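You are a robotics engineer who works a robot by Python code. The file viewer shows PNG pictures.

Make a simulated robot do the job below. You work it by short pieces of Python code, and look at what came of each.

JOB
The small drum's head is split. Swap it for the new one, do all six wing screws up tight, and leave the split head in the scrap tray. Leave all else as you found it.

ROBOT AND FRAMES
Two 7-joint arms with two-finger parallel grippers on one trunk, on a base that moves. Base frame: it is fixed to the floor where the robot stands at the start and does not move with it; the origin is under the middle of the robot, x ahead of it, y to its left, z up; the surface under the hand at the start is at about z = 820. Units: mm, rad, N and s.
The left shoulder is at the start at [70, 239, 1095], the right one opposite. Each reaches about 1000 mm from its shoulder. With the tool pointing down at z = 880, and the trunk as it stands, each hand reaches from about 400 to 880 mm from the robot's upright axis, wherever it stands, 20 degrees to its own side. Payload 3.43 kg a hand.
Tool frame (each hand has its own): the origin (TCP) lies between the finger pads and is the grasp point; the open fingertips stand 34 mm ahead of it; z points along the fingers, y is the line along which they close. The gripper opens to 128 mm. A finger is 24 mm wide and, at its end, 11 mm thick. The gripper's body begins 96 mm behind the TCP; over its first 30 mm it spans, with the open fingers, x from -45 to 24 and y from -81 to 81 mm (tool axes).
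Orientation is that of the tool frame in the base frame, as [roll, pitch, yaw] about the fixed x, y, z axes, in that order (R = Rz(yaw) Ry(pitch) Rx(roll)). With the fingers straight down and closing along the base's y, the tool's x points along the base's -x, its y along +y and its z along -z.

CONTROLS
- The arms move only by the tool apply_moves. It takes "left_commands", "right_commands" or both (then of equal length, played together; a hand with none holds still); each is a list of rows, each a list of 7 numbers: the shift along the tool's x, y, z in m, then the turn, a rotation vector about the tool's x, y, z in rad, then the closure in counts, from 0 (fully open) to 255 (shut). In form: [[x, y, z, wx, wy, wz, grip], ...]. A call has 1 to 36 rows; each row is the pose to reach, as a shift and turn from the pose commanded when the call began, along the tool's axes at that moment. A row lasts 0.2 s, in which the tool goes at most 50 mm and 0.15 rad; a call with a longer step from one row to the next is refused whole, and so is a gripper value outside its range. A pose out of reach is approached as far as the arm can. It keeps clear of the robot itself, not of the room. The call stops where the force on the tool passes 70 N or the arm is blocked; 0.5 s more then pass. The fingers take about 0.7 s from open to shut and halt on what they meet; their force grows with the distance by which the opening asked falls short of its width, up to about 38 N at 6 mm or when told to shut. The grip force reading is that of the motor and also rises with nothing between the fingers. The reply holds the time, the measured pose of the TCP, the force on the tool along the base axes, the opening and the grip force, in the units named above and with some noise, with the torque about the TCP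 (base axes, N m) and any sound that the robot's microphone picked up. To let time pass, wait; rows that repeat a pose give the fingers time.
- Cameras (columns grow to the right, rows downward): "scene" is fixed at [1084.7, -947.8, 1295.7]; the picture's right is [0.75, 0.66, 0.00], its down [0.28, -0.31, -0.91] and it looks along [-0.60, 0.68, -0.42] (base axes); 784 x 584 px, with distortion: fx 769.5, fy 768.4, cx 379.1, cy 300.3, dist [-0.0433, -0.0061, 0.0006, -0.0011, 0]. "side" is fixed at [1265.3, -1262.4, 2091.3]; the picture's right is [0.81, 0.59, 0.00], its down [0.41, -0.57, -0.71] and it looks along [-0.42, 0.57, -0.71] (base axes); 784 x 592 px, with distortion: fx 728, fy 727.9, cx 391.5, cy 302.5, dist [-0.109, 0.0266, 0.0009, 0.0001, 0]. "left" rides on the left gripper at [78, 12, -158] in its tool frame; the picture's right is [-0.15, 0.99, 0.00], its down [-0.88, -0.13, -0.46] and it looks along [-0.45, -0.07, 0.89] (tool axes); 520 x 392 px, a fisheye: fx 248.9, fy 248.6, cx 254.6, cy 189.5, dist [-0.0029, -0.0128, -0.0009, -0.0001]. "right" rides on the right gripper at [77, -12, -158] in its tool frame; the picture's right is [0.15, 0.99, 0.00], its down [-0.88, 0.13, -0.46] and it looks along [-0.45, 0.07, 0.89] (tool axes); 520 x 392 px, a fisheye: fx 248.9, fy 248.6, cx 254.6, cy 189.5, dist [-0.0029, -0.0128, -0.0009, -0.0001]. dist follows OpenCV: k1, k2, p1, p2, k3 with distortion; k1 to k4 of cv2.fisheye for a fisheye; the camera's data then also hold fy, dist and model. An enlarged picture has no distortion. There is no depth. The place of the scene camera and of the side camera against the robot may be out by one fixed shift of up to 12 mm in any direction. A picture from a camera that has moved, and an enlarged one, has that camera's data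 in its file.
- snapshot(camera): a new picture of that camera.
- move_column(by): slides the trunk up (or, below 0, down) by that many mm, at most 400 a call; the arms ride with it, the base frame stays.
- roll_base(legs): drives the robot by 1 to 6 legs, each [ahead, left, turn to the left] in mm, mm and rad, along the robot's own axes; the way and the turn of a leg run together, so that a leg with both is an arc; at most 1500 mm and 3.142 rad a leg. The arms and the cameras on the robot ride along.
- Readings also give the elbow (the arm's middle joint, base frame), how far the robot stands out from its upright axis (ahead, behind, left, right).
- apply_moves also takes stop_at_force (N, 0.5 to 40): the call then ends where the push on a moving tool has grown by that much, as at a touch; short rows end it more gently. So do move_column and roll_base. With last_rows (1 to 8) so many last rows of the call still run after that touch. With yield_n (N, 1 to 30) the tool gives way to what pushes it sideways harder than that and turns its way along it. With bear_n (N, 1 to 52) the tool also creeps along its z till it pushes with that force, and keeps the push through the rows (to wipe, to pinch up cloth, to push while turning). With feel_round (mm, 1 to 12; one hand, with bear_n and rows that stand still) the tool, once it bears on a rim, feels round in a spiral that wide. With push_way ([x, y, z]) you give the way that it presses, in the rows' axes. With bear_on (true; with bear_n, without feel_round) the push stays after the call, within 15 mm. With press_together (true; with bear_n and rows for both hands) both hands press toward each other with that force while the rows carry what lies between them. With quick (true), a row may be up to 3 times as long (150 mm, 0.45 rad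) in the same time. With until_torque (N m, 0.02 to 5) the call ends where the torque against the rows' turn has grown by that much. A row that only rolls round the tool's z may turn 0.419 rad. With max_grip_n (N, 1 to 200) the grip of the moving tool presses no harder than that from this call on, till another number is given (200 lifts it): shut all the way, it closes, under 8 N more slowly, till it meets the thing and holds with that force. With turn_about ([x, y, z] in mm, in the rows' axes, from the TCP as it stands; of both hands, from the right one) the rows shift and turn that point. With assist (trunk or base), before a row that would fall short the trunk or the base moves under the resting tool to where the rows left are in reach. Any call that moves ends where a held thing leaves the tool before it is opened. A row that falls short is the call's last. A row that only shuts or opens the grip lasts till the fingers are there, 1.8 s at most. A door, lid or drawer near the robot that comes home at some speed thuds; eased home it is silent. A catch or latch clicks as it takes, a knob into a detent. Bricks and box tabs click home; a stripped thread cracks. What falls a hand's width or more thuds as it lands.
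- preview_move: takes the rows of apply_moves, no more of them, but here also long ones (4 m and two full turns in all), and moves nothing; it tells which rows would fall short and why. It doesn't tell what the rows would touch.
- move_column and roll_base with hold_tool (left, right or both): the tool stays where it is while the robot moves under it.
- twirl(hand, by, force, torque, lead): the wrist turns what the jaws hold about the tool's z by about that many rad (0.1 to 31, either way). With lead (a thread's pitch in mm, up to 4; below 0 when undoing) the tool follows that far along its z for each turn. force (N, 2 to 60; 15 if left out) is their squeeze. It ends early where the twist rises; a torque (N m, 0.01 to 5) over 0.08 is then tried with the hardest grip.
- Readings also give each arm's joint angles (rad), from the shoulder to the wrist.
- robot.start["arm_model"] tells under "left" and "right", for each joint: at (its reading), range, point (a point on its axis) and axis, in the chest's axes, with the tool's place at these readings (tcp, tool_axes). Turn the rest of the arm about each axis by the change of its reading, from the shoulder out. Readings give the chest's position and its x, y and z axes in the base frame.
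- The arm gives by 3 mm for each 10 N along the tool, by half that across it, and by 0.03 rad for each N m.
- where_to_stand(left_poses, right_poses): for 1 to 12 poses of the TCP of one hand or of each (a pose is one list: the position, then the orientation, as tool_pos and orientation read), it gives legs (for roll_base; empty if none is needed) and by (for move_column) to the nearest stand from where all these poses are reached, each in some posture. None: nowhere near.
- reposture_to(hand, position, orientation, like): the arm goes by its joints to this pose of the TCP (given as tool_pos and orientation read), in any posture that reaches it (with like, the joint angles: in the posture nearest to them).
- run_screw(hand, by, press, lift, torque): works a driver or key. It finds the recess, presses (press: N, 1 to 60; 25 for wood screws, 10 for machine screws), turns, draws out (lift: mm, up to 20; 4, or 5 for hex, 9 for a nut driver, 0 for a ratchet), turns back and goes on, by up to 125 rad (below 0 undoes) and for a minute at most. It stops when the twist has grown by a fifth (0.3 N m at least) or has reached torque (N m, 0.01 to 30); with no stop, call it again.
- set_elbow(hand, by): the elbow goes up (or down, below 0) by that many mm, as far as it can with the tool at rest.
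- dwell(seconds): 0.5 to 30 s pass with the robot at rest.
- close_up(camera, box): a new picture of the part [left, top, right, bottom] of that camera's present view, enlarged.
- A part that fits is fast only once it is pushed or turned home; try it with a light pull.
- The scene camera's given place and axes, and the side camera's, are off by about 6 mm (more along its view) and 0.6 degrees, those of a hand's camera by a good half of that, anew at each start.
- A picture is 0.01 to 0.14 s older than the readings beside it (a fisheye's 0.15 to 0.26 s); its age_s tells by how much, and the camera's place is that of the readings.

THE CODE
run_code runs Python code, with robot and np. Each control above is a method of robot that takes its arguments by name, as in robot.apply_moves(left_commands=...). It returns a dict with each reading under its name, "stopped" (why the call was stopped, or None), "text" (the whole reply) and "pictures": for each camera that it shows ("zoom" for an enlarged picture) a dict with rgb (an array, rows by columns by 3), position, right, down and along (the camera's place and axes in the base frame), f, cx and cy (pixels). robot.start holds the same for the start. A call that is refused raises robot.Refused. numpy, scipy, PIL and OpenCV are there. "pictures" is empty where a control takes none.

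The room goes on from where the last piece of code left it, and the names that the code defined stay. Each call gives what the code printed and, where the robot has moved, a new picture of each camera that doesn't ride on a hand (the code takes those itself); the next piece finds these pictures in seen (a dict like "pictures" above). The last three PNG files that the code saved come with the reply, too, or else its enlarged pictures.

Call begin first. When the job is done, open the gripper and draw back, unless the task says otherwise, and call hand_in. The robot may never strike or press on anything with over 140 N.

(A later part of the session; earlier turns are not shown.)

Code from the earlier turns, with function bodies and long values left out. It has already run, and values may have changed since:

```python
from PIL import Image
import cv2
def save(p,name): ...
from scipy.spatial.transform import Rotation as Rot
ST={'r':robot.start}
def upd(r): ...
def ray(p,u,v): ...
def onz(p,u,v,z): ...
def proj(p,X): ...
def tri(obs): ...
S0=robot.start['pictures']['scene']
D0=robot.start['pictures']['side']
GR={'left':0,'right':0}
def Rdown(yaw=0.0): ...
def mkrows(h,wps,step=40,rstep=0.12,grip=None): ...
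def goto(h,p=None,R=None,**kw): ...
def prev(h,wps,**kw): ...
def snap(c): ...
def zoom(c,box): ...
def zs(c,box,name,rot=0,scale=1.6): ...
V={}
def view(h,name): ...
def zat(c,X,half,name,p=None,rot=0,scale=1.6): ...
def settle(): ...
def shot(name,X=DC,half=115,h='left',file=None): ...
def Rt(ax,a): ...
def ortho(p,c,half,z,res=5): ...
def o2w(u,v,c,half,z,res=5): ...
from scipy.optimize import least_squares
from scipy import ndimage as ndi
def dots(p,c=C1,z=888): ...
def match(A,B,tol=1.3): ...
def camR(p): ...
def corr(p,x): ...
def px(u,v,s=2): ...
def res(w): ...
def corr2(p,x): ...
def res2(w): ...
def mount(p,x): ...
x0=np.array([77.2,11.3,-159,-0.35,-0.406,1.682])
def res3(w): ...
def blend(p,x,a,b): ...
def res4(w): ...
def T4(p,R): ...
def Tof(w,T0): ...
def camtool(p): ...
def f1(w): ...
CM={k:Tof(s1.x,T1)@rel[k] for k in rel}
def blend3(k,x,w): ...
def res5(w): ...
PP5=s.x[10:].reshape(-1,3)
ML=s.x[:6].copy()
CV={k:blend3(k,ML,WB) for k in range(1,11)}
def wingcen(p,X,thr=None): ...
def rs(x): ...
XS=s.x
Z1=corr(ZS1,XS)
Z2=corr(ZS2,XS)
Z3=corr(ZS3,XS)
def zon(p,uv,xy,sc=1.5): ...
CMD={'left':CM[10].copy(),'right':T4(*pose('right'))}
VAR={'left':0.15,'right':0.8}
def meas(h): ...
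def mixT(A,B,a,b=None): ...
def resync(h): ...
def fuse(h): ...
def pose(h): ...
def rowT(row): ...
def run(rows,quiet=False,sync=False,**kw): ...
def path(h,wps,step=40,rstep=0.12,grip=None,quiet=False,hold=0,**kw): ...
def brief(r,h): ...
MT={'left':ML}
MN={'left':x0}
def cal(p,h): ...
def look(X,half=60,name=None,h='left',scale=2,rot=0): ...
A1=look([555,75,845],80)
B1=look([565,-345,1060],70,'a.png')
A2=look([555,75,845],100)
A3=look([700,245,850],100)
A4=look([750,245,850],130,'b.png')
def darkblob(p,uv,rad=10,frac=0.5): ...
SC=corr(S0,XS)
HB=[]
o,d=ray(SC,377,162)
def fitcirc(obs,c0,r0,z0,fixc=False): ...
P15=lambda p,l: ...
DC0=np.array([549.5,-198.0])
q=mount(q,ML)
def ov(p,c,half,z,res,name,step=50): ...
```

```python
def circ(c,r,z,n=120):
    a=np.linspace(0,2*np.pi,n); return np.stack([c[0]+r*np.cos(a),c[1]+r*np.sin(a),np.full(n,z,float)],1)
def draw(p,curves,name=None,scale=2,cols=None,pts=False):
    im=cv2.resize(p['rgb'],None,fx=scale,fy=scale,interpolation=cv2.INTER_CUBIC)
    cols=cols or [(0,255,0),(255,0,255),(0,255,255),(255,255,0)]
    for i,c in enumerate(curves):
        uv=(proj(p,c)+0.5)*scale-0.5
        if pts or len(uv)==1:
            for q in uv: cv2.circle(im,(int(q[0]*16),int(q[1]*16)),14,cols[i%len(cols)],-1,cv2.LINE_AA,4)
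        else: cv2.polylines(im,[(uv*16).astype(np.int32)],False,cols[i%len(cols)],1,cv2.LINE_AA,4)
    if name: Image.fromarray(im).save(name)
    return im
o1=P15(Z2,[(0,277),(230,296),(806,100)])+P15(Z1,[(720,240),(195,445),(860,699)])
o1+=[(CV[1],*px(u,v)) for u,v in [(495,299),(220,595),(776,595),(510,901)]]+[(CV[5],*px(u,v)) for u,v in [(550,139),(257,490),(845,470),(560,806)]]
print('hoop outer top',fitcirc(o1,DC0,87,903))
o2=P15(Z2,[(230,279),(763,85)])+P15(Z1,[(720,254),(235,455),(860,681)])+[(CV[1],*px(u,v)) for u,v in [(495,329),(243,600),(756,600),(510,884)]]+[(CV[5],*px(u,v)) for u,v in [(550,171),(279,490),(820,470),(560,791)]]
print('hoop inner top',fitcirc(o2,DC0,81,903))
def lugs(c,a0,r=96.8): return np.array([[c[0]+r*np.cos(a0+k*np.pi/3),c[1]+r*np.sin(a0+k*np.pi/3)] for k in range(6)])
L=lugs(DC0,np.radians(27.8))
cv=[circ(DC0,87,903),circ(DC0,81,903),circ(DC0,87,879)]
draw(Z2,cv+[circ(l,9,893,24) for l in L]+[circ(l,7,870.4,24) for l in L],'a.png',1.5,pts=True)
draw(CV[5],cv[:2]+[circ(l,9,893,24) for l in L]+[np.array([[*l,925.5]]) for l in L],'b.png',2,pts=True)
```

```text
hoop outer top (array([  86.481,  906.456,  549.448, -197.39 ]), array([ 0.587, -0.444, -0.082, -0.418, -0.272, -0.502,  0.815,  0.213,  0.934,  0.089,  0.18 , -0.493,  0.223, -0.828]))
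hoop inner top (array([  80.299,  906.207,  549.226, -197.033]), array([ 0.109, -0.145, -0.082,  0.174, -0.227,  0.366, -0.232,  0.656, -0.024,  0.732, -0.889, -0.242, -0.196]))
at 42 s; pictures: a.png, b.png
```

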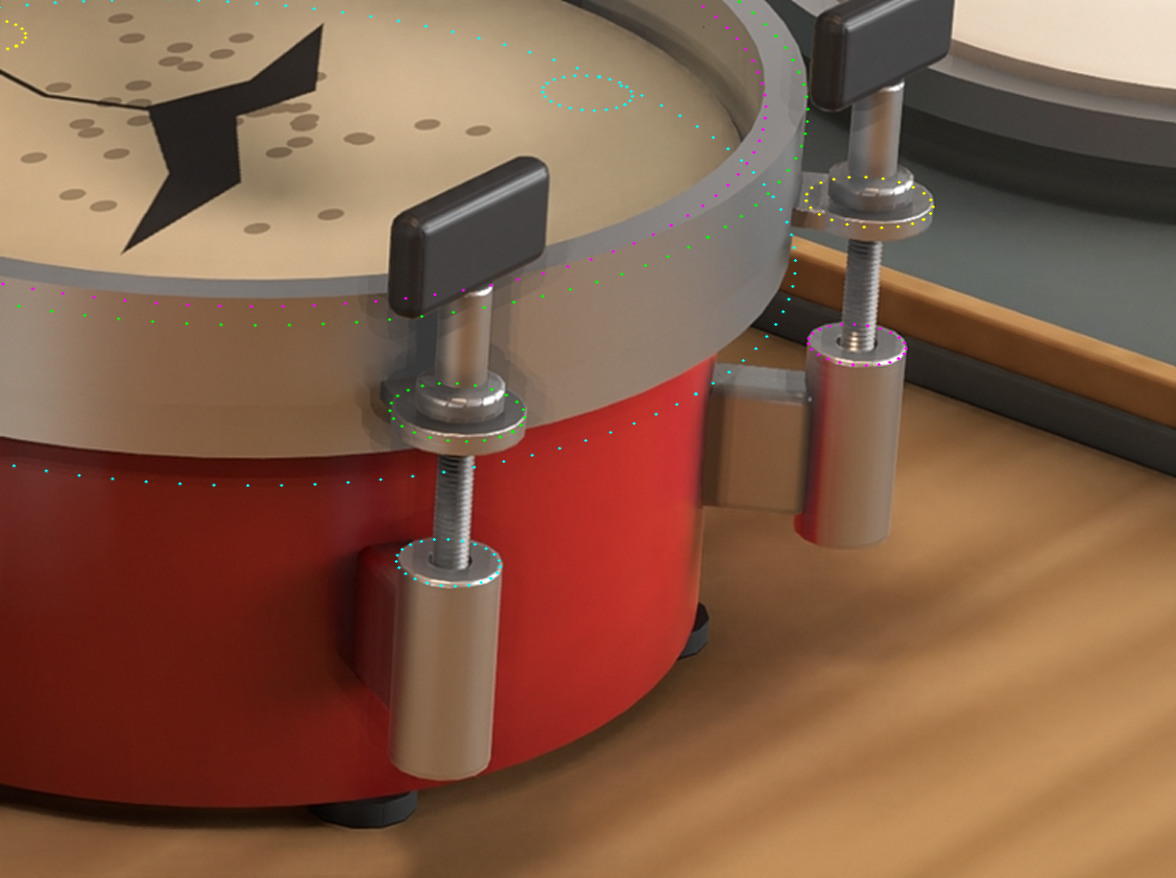

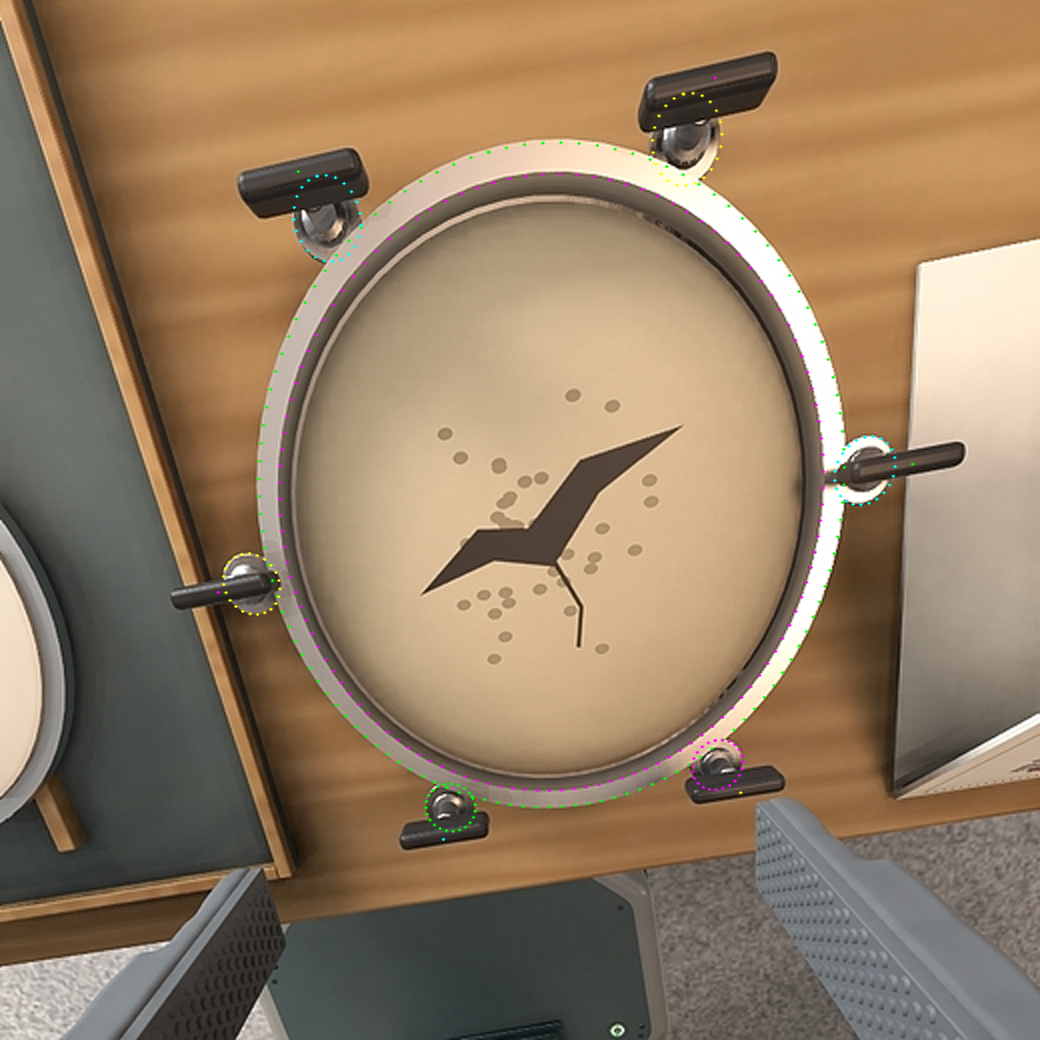

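```python
DC0=np.array([549.4,-197.5]); A0=np.radians(27.8)
def pol(c,r,a): return np.array([c[0]+r*np.cos(a),c[1]+r*np.sin(a)])
def setgrip(h,g,n=1,quiet=True,**kw):
    return run({h:[[0,0,0,0,0,0,float(g)]]*n},quiet,**kw)
phi=np.radians(57.8); w=pol(DC0,83.4,phi)
path('left',[([700,60,1000],Rdown(1.2)),([*w,1000],Rdown(phi+np.pi/2))],rstep=0.14)
for g in (100,200,230,255):
    r=setgrip('left',g,2); print(g,r['left_grip_width'],r['left_gripper_force'])
p,R=pose('left'); F0=look(p+R[:,2]*30,35,'a.png')
q=dict(F0); q['tool']=(np.zeros(3),np.eye(3)); q=mount(q,ML)
draw(q,[np.array([[12,y,34] for y in (-11,0,11)]+[[12,0,z] for z in (24,14,4)])],'a.png',2,pts=True)
goto('left',[*w,946],step=20)
r=goto('left',[*w,936],step=1.0,stop_at_force=3)
r=settle(); brief(r,'left')
goto('left',[*w,960],step=20)
```

```text
l t 46.9 pos [594.2, -126.1, 1001.3] ori [-3.14, 0.0, -0.563] F [0.1, -0.6, 0.2] T [0.02, 0.02, 0.01] w 128.0 gf 0.0 j7 0.749 elb [472.3, 196.3, 1237.4] 
100 77.4 0.1
200 27.1 0.0
230 12.2 0.1
255 0.0 27.9
l t 51.7 pos [593.0, -126.3, 944.1] ori [3.141, -0.003, -0.561] F [-0.2, 0.6, -0.6] T [-0.02, -0.01, -0.01] w 0.0 gf 27.4 j7 0.782 elb [483.4, 195.4, 1211.4] 
l t 53.8 pos [593.4, -126.6, 940.6] ori [3.141, -0.001, -0.561] F [-1.2, 0.9, 0.4] T [0.05, 0.03, 0.01] w 0.0 gf 26.9 j7 0.778 elb [483.5, 196.2, 1205.2] STOP:stopped in row 8 (left hand): the force on the tool changed by as much as was asked; the commanded pose now lies on the row's line, as far along as the tool got
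    stopped in row 8 (left hand): the force on the tool changed by as much as was asked; the commanded pose now lies on the row's line, as far along as the tool got
l t 54.3 pos [593.4, -126.7, 940.7] ori [3.141, -0.003, -0.561] F [-0.41, 0.08, 0.34] T [-0.01, 0.03, 0.01] w 0.0 gf 27.4 j7 0.78 elb [483.5, 196.2, 1205.2] 
l t 55.2 pos [594.7, -126.4, 959.1] ori [3.141, -0.003, -0.561] F [0.5, 0.0, 0.6] T [0.01, 0.03, -0.03] w 0.0 gf 27.4 j7 0.77 elb [475.7, 196.0, 1216.6]
at 55 s; pictures: scene, side, a.png
```

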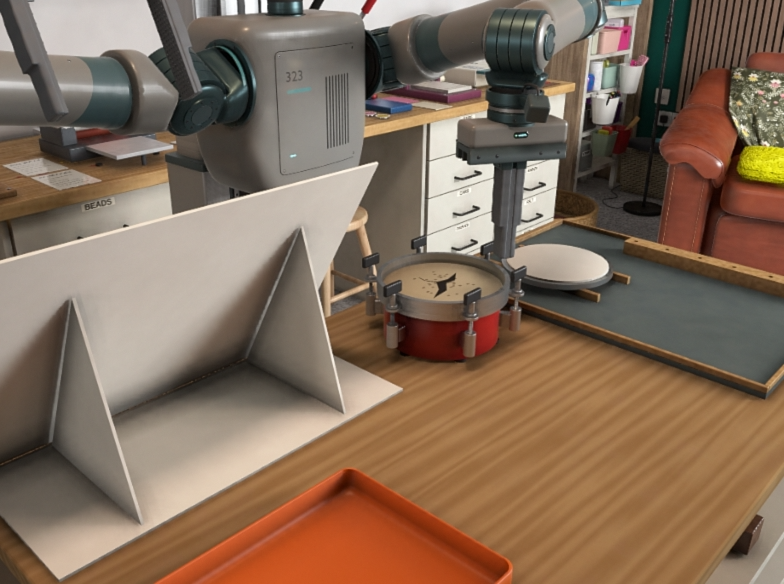

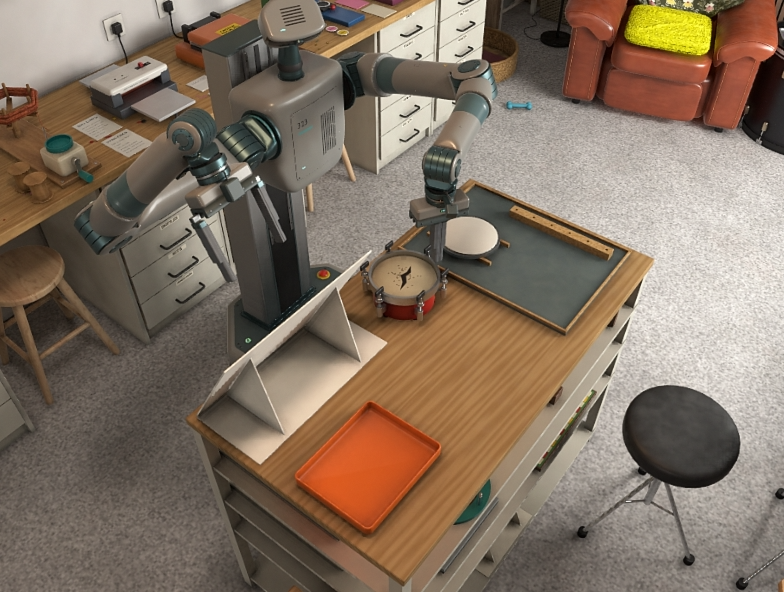

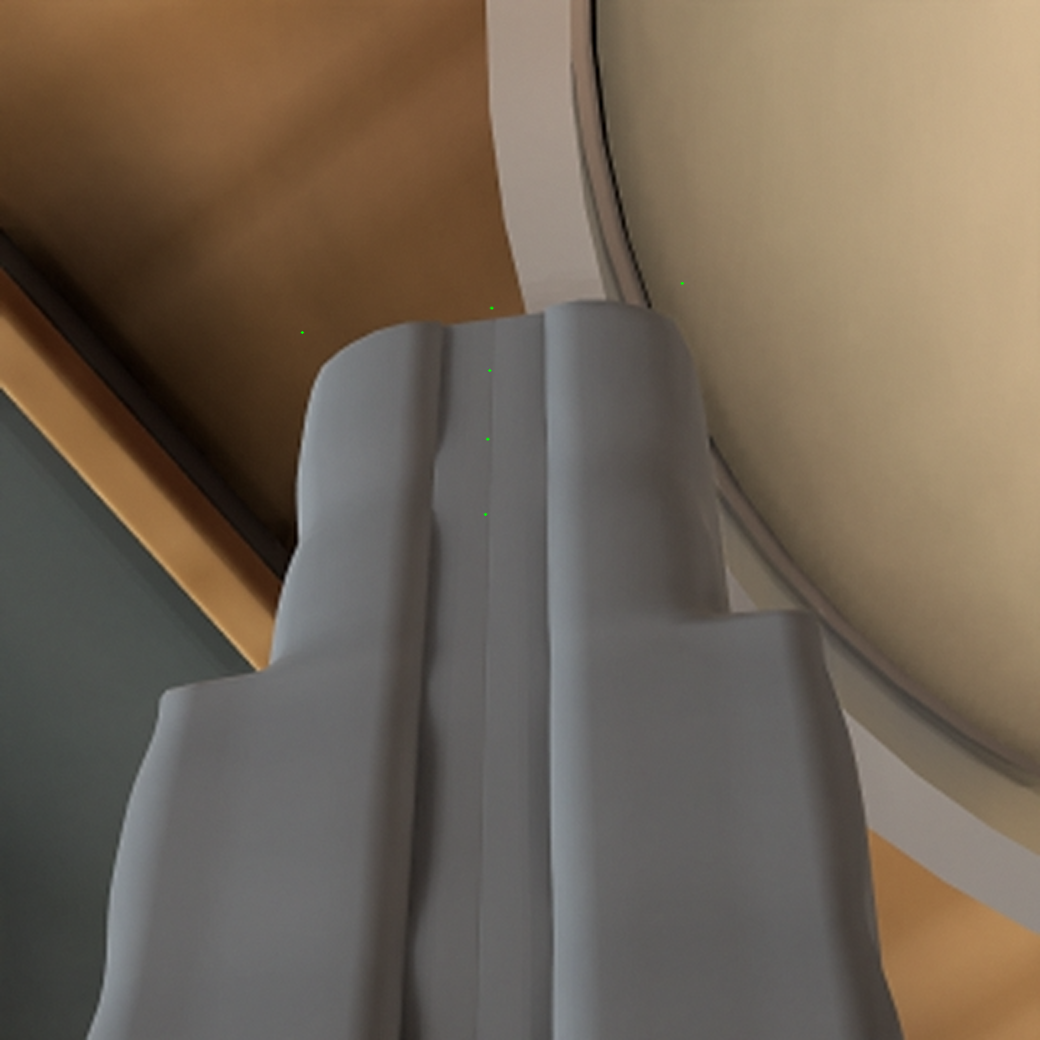

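```python
def gw(w): return float(np.clip(round(255*(1-(w+0.3)/128)),0,255))
goto('left',[*w,955],grip=gw(20),hold=3,quiet=True)
r=goto('left',[*w,931.5],step=4,stop_at_force=5)
r=setgrip('left',255,2,quiet=False)
p,R=pose('left')
r=goto('left',p+[20,8.5,0],step=3,hold=2,stop_at_force=20)
```

```text
l t 57.7 pos [593.3, -127.1, 932.1] ori [3.141, -0.003, -0.561] F [-0.1, -0.7, 0.2] T [0.01, 0.0, -0.01] w 20.0 gf 0.0 j7 0.784 elb [485.3, 197.3, 1199.6] 
l t 58.5 pos [593.7, -127.2, 932.0] ori [3.141, -0.001, -0.561] F [-0.15, 0.28, 0.2] T [-0.07, -0.04, -0.04] w 4.2 gf 38.4 j7 0.78 elb [485.3, 197.3, 1199.6] 
l t 60.7 pos [611.0, -120.4, 931.4] ori [3.139, 0.003, -0.574] F [-5.24, -2.03, 0.86] T [-0.08, 0.1, -0.28] w 4.2 gf 38.2 j7 0.717 elb [485.8, 195.3, 1198.3]
at 61 s; pictures: scene, side
```

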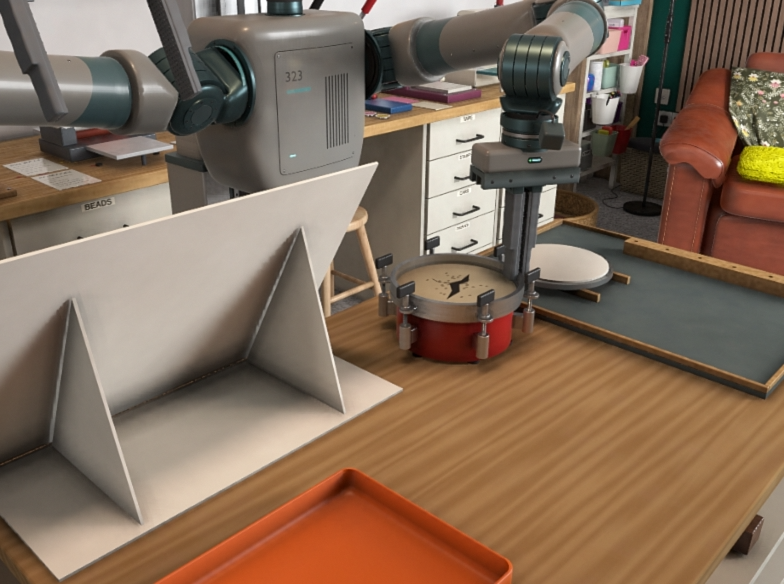

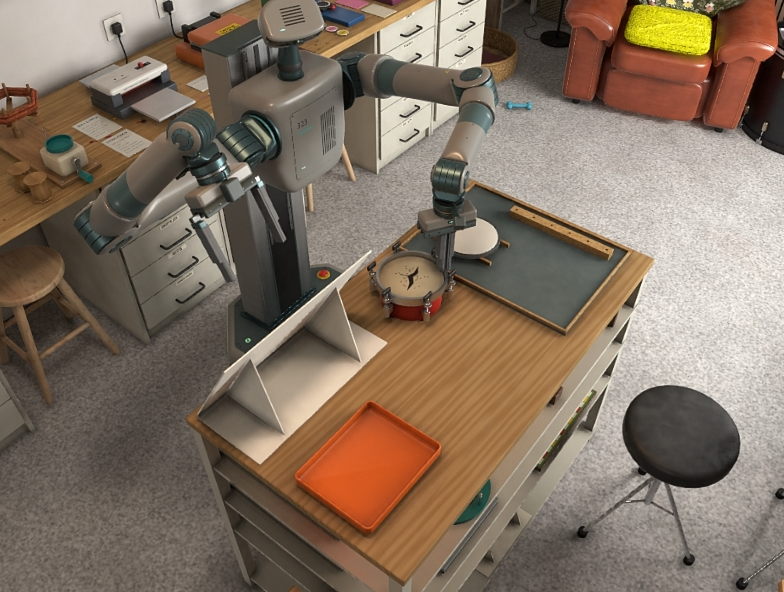

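```python
p,R=pose('left')
r=goto('left',p+[53,22,0],step=4,stop_at_force=20)
p,R=pose('left'); r=goto('left',p+[-1.5,-0.6,0],step=2,hold=2)
setgrip('left',gw(20),2)
p,R=pose('left'); goto('left',p+[0,0,70],step=25)
path('left',[([600,230,1080],Rdown(1.2))])
r=upd(robot.roll_base(legs=[[28,-42,0],[0,0,-0.35]])); print(r['text'])
resync('left'); resync('right')
```

```text
l t 64.2 pos [664.0, -98.5, 931.7] ori [3.135, 0.006, -0.571] F [-4.8, -2.0, 0.5] T [-0.05, 0.2, -0.19] w 4.2 gf 38.1 j7 0.552 elb [489.0, 193.3, 1184.3] 
l t 64.8 pos [664.0, -98.5, 931.7] ori [3.136, 0.006, -0.571] F [-3.2, -1.43, 0.11] T [-0.06, 0.08, -0.24] w 4.2 gf 38.0 j7 0.553 elb [489.0, 193.3, 1184.3] 
l t 66.8 pos [666.6, -97.3, 1001.8] ori [-3.137, -0.001, -0.562] F [-0.2, -0.1, -0.1] T [0.02, 0.01, -0.02] w 19.9 gf 0.1 j7 0.524 elb [476.8, 185.3, 1218.8] 
l t 69.9 pos [599.2, 228.6, 1081.8] ori [-3.138, 0.0, -1.938] F [-0.1, -0.1, 0.2] T [-0.02, 0.0, -0.07] w 19.9 gf 0.1 j7 -0.937 elb [392.8, 487.5, 1234.1] 
clock: 72.0
left_tool_pos: [670.0, -32.2, 1081.4]
left_orientation: [-3.137, -0.001, -2.288]
left_contact_force: [-0.1, -0.1, -0.4]
left_torque: [0.01, 0.03, 0.02]
left_grip_width: 19.9
left_gripper_force: 0.0
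left_joint angles: [1.974, 0.693, -1.569, 1.655, -1.239, 1.794, -0.937]
left_elbow: [564.7, 282.2, 1233.1]
right_tool_pos: [247.6, -716.4, 1192.1]
right_orientation: [-3.139, 0.449, 2.789]
right_contact_force: [0.1, -0.3, -0.2]
right_torque: [-0.01, 0.0, 0.0]
right_grip_width: 128.1
right_gripper_force: 0.1
right_joint angles: [2.571, 1.449, -1.716, 1.859, -1.389, 1.934, -2.702]
right_elbow: [-85.8, -702.4, 1163.2]
trunk travel left (down, up): [-576.0, 364.0]
robot x, y, heading: [29.9, -43.7, -0.354]
stands out: [668.0, 299.0, 560.0, 731.0]
chest position: [30.5, -42.9, 1096.3]
chest axes: [[0.9386, -0.3449, -0.0031], [0.3449, 0.9387, 0.0006], [0.0027, -0.0016, 1.0]]
at 72 s; pictures: scene, side
```

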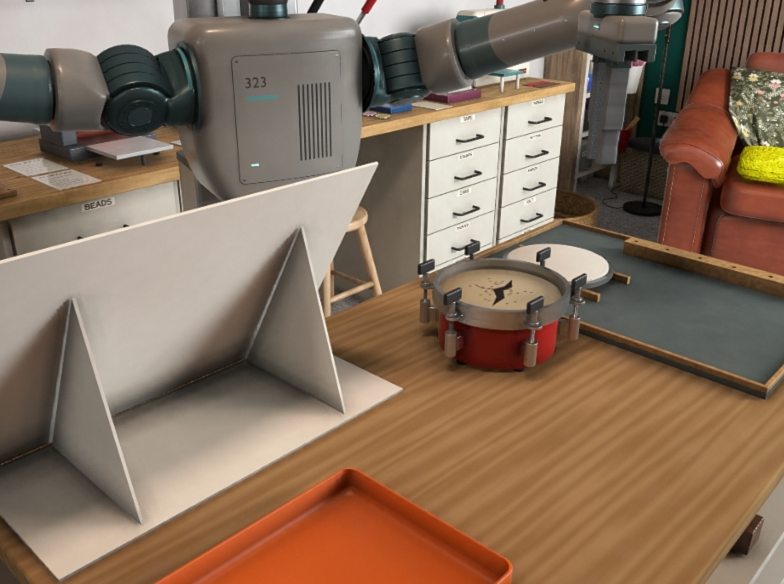

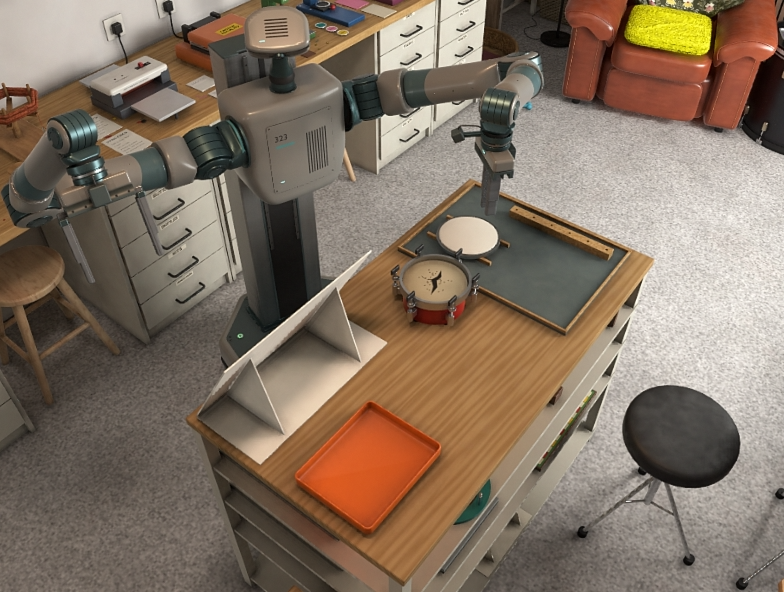

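```python
DC0=np.array([549.4,-197.7]); RL=96.6
def R2(a): return np.array([[np.cos(a),-np.sin(a)],[np.sin(a),np.cos(a)]])
REF=np.array([R2(-A0)@(PP5[i][:2]-DC0) for i in range(19) if i not in (4,5,15)])
def locate(p,c,a):
    D=dots(p,np.array([c[0],c[1],894.8]),894.8)[:,:2]
    A=REF@R2(a).T+c
    m,t=match(np.c_[A,np.zeros(len(A))],np.c_[D,np.zeros(len(D))],2.0)
    X=REF[[i for i,j in m]]; Y=D[[j for i,j in m]]
    s=least_squares(lambda w:(X@R2(w[2]).T+w[:2]-Y).ravel(),[*c,a],loss='soft_l1',f_scale=0.2)
    return s.x,len(m),np.abs(s.fun).mean()
DC=np.array([620.,-168]); DA=A0-0.01
setgrip('left',0,1)
res_=[]
for pos,yaw in [([660,-150,1000],0.1),([630,-120,1000],1.53),([560,-165,1000],3.1),([620,-210,1000],4.6)]:
    goto('left',pos,Rdown(yaw),quiet=True,rstep=0.14); settle()
    z=look([*DC,895],110,'a.png'); x=locate(z,DC,DA); print(x); res_.append(x[0])
x=np.mean(res_,0); DC=x[:2]; DA=x[2]; print(DC,np.degrees(DA))
L=lugs(DC,DA,RL); print(L)
draw(z,[circ(DC,86.5,906.5)]+[circ(l,9,893,24) for l in L]+[np.array([[*l,925.5]]) for l in L],'a.png',2,pts=True)
brief(ST['r'],'left')
```

```text
(array([ 617.456, -167.29 ,    0.461]), 16, np.float64(0.07441501866064915))
(array([ 617.881, -168.503,    0.461]), 16, np.float64(0.016884116826793694))
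(array([ 617.777, -167.897,    0.463]), 16, np.float64(0.022126290487308076))
(array([ 617.723, -167.316,    0.462]), 16, np.float64(0.01843622857664684))
[ 617.709 -167.752] 26.45547717473587
[[ 704.193 -124.716]
 [ 623.681  -71.337]
 [ 537.197 -114.372]
 [ 531.225 -210.787]
 [ 611.737 -264.167]
 [ 698.221 -221.131]]
l t 86.1 pos [620.6, -209.4, 1000.5] ori [3.139, 0.003, 1.458] F [0.0, -0.18, 0.45] T [-0.02, -0.01, 0.01] w 127.8 gf 0.1 j7 2.908 elb [550.9, 117.9, 1302.0]
at 86 s; pictures: scene, side, a.png
```

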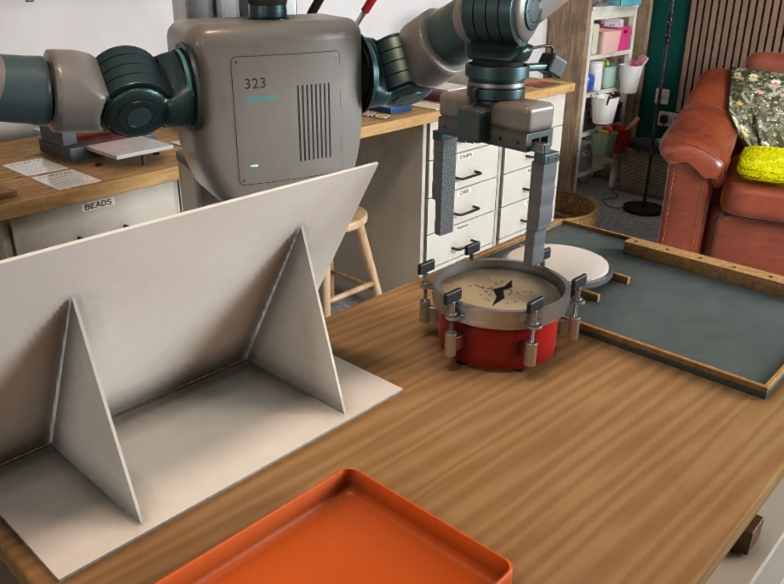

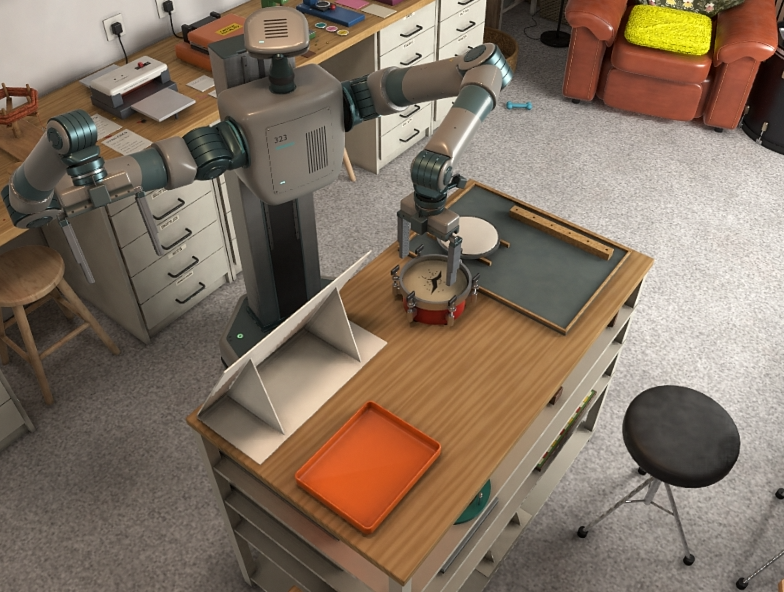

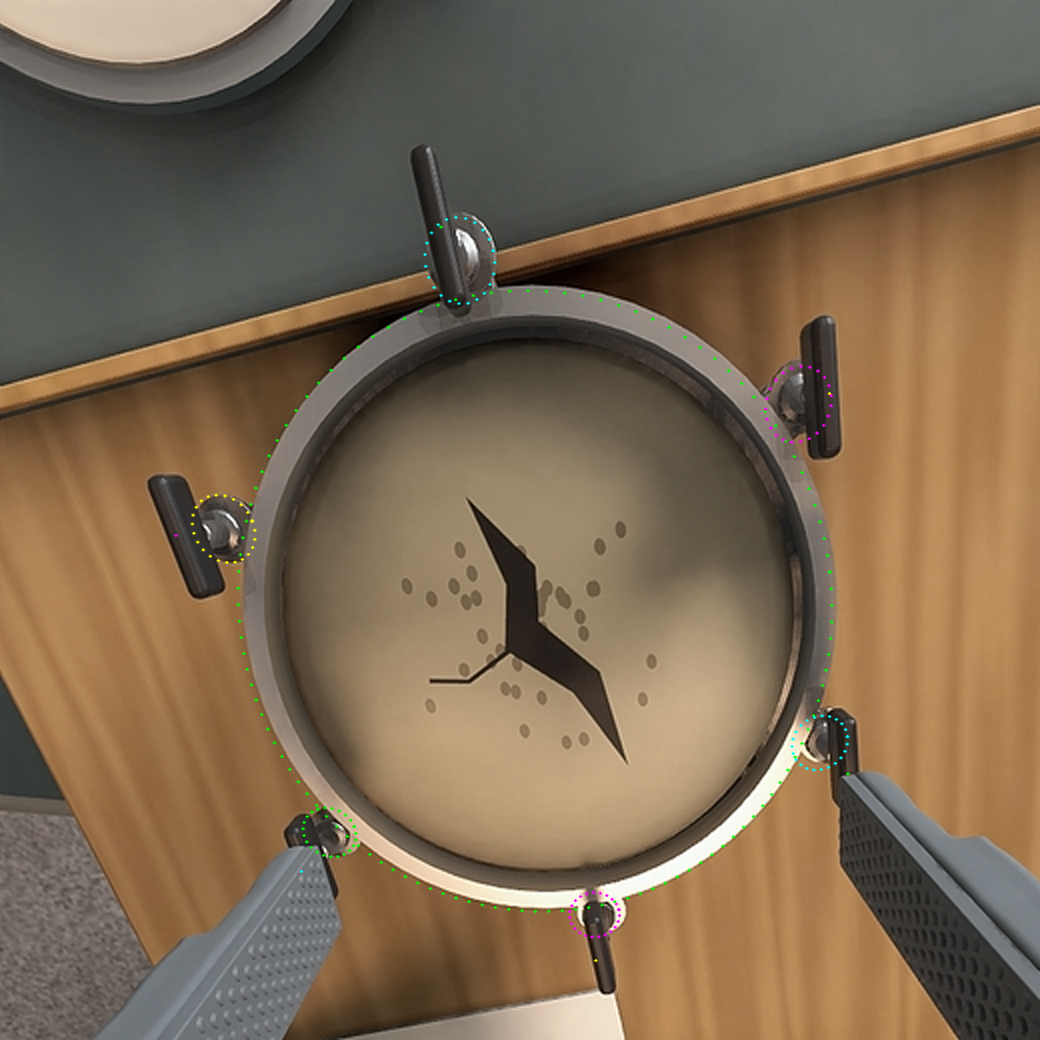

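```python
def yawof(h):
    R=CMD[h][:3,:3]; return np.arctan2(-R[1,0],-R[0,0])
WA=[DA+np.pi/3]*6
def szoom(X,half=50,name=None,scale=1):
    u,v=proj(SC,X)[0]; z=corr(zoom('scene',[round(u-half),round(v-half*0.745),round(u+half),round(v+half*0.745)]),XS)
    if name: Image.fromarray(z['rgb']).resize((int(784*scale),int(z['rgb'].shape[0]*scale)),Image.LANCZOS).save(name)
    return z
k=5
path('left',[([*L[k],990],Rdown(3.0)),([*L[k],975],Rdown(WA[k]))],grip=gw(40),rstep=0.14)
goto('left',[*L[k],944],step=6,stop_at_force=5)
z=look([*L[k],918],35,'a.png')
r=setgrip('left',255,3,quiet=False)
szoom([*L[k],900],65,'b.png')
for i in range(4):
    r=run({'left':[[0,0,0,0,0,-0.025,255],[0,0,0,0,0,-0.05,255],[0,0,0,0,0,-0.05,255],[0,0,0,0,0,-0.05,255]]})
szoom([*L[k],900],65,'c.png')
```

```text
l t 91.3 pos [698.1, -220.7, 976.0] ori [3.136, 0.0, -1.63] F [1.2, 0.0, 1.4] T [0.02, 0.0, -0.01] w 39.9 gf 0.1 j7 -0.284 elb [589.6, 102.9, 1200.3] 
l t 93.1 pos [697.5, -221.3, 943.7] ori [3.136, 0.002, -1.629] F [0.0, 0.9, 0.1] T [0.03, -0.02, 0.0] w 39.9 gf 0.0 j7 -0.272 elb [595.1, 103.8, 1179.4] 
l t 94.9 pos [697.8, -221.8, 943.2] ori [3.138, 0.001, -1.628] F [0.85, -0.05, 0.1] T [-0.03, -0.06, 0.05] w 5.3 gf 37.8 j7 -0.274 elb [592.9, 102.5, 1184.9] 
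l t 95.8 pos [697.6, -221.2, 943.4] ori [3.139, 0.004, -1.589] F [1.87, 1.18, 0.13] T [-0.03, -0.07, -0.31] w 5.3 gf 37.7 j7 -0.232 elb [593.1, 104.6, 1184.9] 
l t 96.7 pos [699.9, -222.2, 943.3] ori [-3.139, 0.004, -1.548] F [1.99, 1.71, 0.07] T [-0.03, -0.05, -0.26] w 5.3 gf 38.3 j7 -0.185 elb [593.2, 103.0, 1186.8] 
l t 97.7 pos [700.0, -222.6, 943.0] ori [3.141, 0.006, -1.494] F [0.74, 1.75, -0.67] T [-0.03, -0.01, -0.29] w 5.4 gf 37.5 j7 -0.136 elb [592.5, 102.4, 1190.7] 
l t 98.6 pos [698.5, -223.0, 942.5] ori [-3.14, 0.005, -1.442] F [0.22, 2.07, -0.02] T [-0.04, -0.03, -0.21] w 5.4 gf 37.9 j7 -0.086 elb [594.3, 102.4, 1189.5]
at 99 s; pictures: scene, side, a.png, b.png, c.png
```

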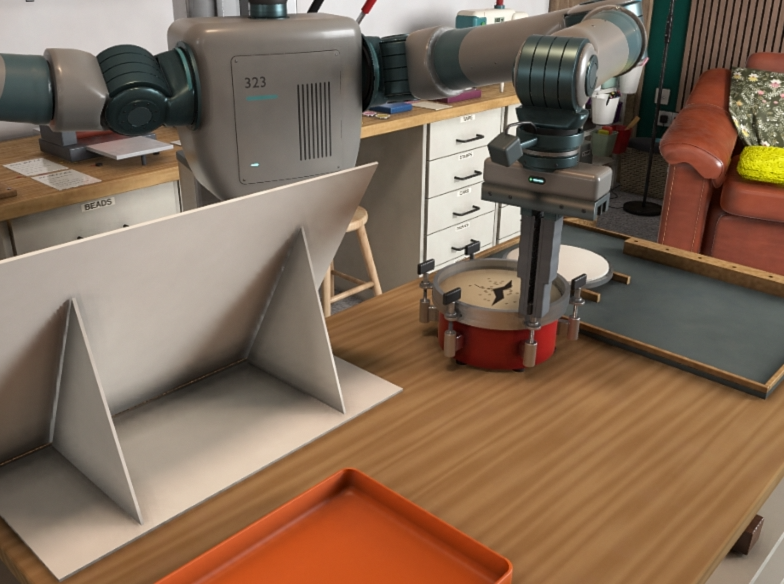

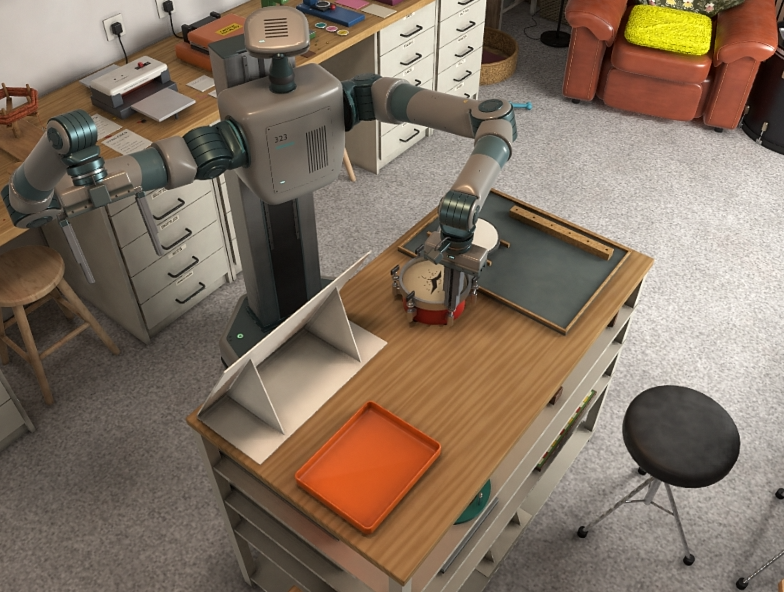

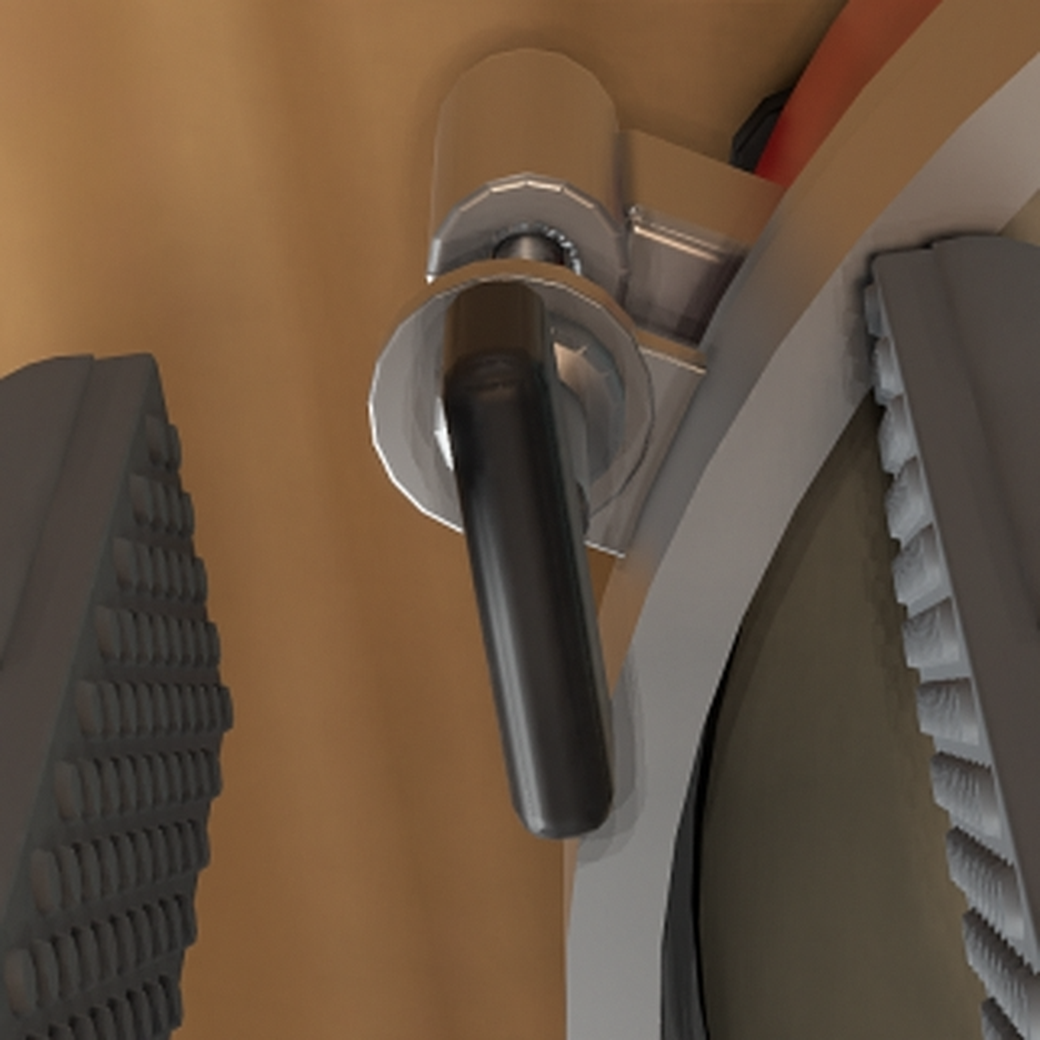

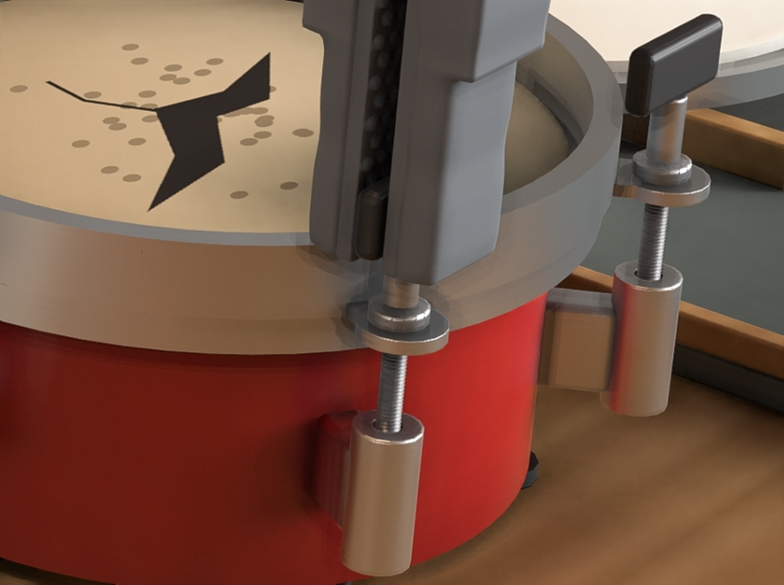

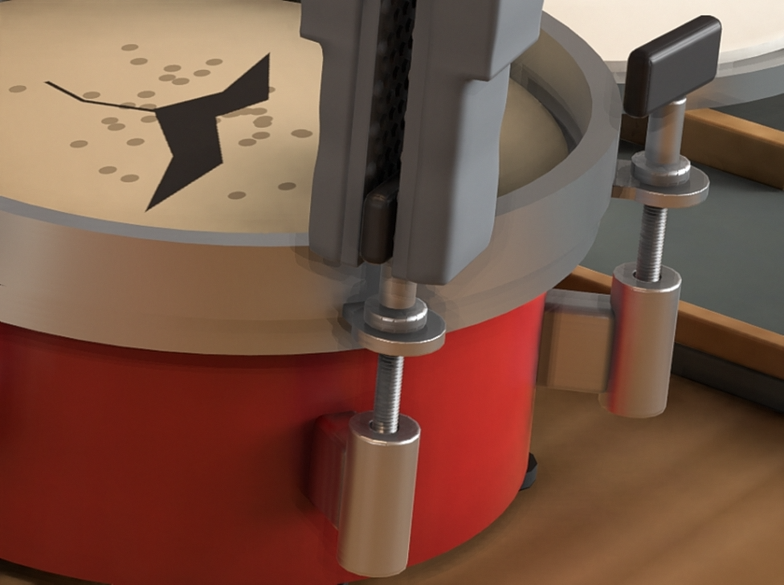

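```python
def turnrows(a,g,step=0.4,dz=0,start=0):
    n=max(1,int(np.ceil(abs(a)/step))); return [[0,0,-dz/1000*i/n,0,0,float(-(start+a*i/n)),g] for i in range(1,n+1)]
log=[]
for i in range(10):
    a=0.1 if i<4 else 0.3
    r=run({'left':turnrows(a,255,0.1)+[turnrows(a,255)[-1]]*2},quiet=True); log.append((round(yawof('left')%(2*np.pi)-WA[k],2),r['left_torque'][2],r['left_mean force']))
for l in log: print(l)
brief(r,'left')
szoom([*L[k],900],65,'c.png')
```

```text
(np.float64(0.3), -0.19, [2.08, 0.15, -0.08])
(np.float64(0.4), -0.11, [2.32, -0.34, 0.09])
(np.float64(0.5), -0.05, [2.91, -0.97, 0.24])
(np.float64(0.6), -0.01, [1.47, -1.58, -0.58])
(np.float64(0.9), -0.01, [2.55, -0.99, -0.29])
(np.float64(1.2), -0.03, [2.89, -1.72, -0.34])
(np.float64(1.5), -0.04, [2.55, -1.58, 0.38])
(np.float64(1.8), -0.04, [2.4, -1.65, -0.17])
(np.float64(2.1), -0.03, [1.34, -0.69, -0.44])
(np.float64(2.4), -0.01, [1.55, -0.2, 0.06])
l t 108.7 pos [697.6, -223.3, 943.5] ori [3.14, -0.003, 0.77] F [1.55, -0.2, 0.06] T [-0.08, 0.0, -0.01] w 5.3 gf 37.9 j7 2.093 elb [582.6, 96.4, 1224.8]
at 109 s; pictures: scene, side, c.png
```

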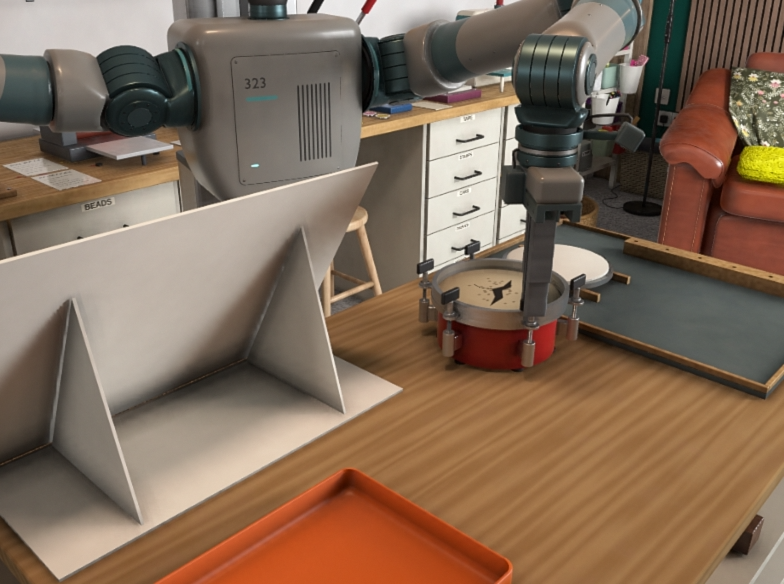

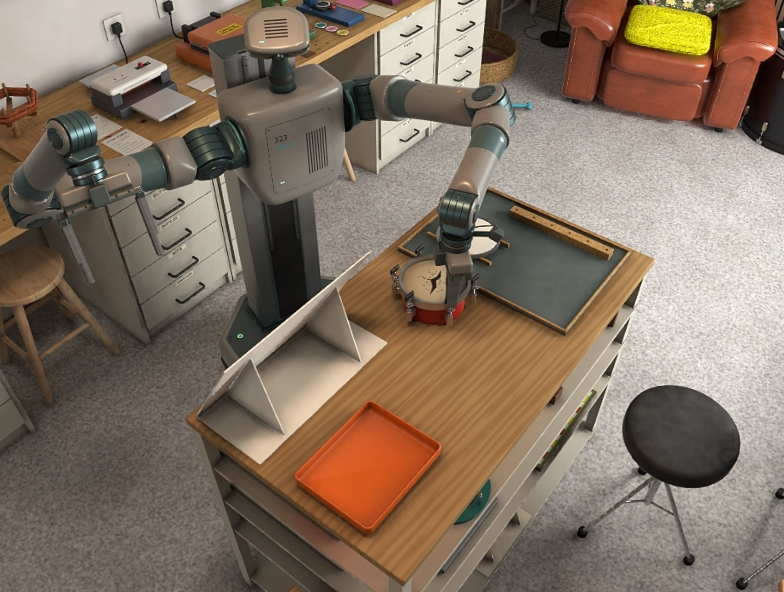

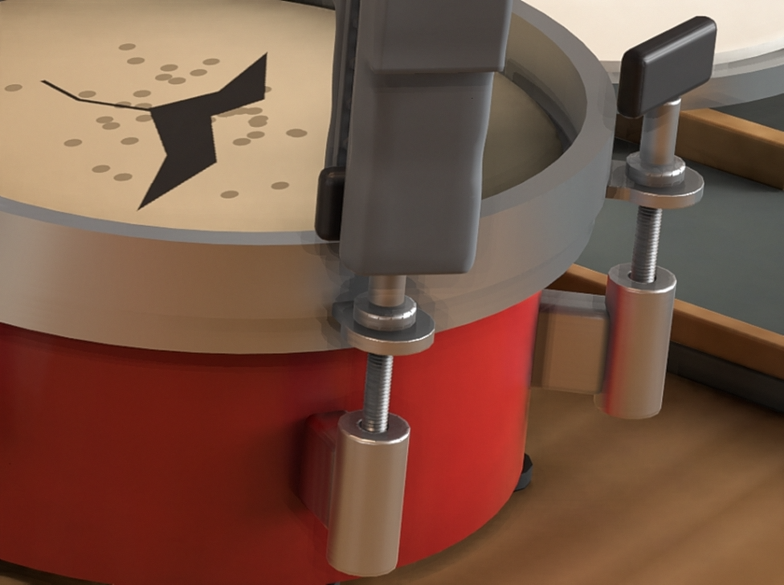

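```python
print(z['tool'][0],z['raw'][0][:3,3],z['raw'][1][:3,3],z['raw'][2][:3,3])
X=onz(z,*px(512,412),893); print('ear',X,z['tool'][1].T@(X-z['tool'][0]))
X=onz(z,*px(527,250),870.4); print('lug',X,z['tool'][1].T@(X-z['tool'][0]))
for uv in [(490,365),(567,825)]:
    X=onz(z,*px(*uv),925); print('wing end',X,z['tool'][1].T@(X-z['tool'][0]))
draw(z,[circ(L[k],9,893,36),circ(L[k],7,870.4,36),np.array([[*pol(L[k],s,WA[k]),925.5] for s in (-15,0,15)])],'a.png',2,pts=True)
setgrip('left',gw(40),2,quiet=False)
z2=look([*L[k],918],35,'b.png')
draw(z2,[circ(L[k],9,893,36),circ(L[k],7,870.4,36),np.array([[*pol(L[k],s,WA[k]+2.4),925.5] for s in (-15,0,15)])],'b.png',2,pts=True)
print(z2['tool'][0])
```

```text
[ 698.053 -221.147  943.871] [ 698.1  -221.16  943.95] [ 697.5 -221.3  943.7] [ 699.127 -220.684  943.782]
ear [ 699.843 -219.252  893.   ] [-1.947 -1.827 50.867]
lug [ 698.401 -221.863  870.4  ] [ 0.77  -0.612 73.468]
wing end [ 697.72  -234.644  925.   ] [13.512 -0.536 18.855]
wing end [ 699.06  -206.445  925.   ] [-14.717  -0.179  18.885]
l t 110.5 pos [697.6, -221.9, 944.5] ori [-3.141, -0.003, 0.77] F [0.23, 0.07, -0.51] T [-0.02, 0.04, -0.02] w 40.3 gf 0.0 j7 2.089 elb [582.6, 96.4, 1224.8] 
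[ 698.442 -222.173  944.012]
at 110 s; pictures: scene, side, a.png, b.png
```

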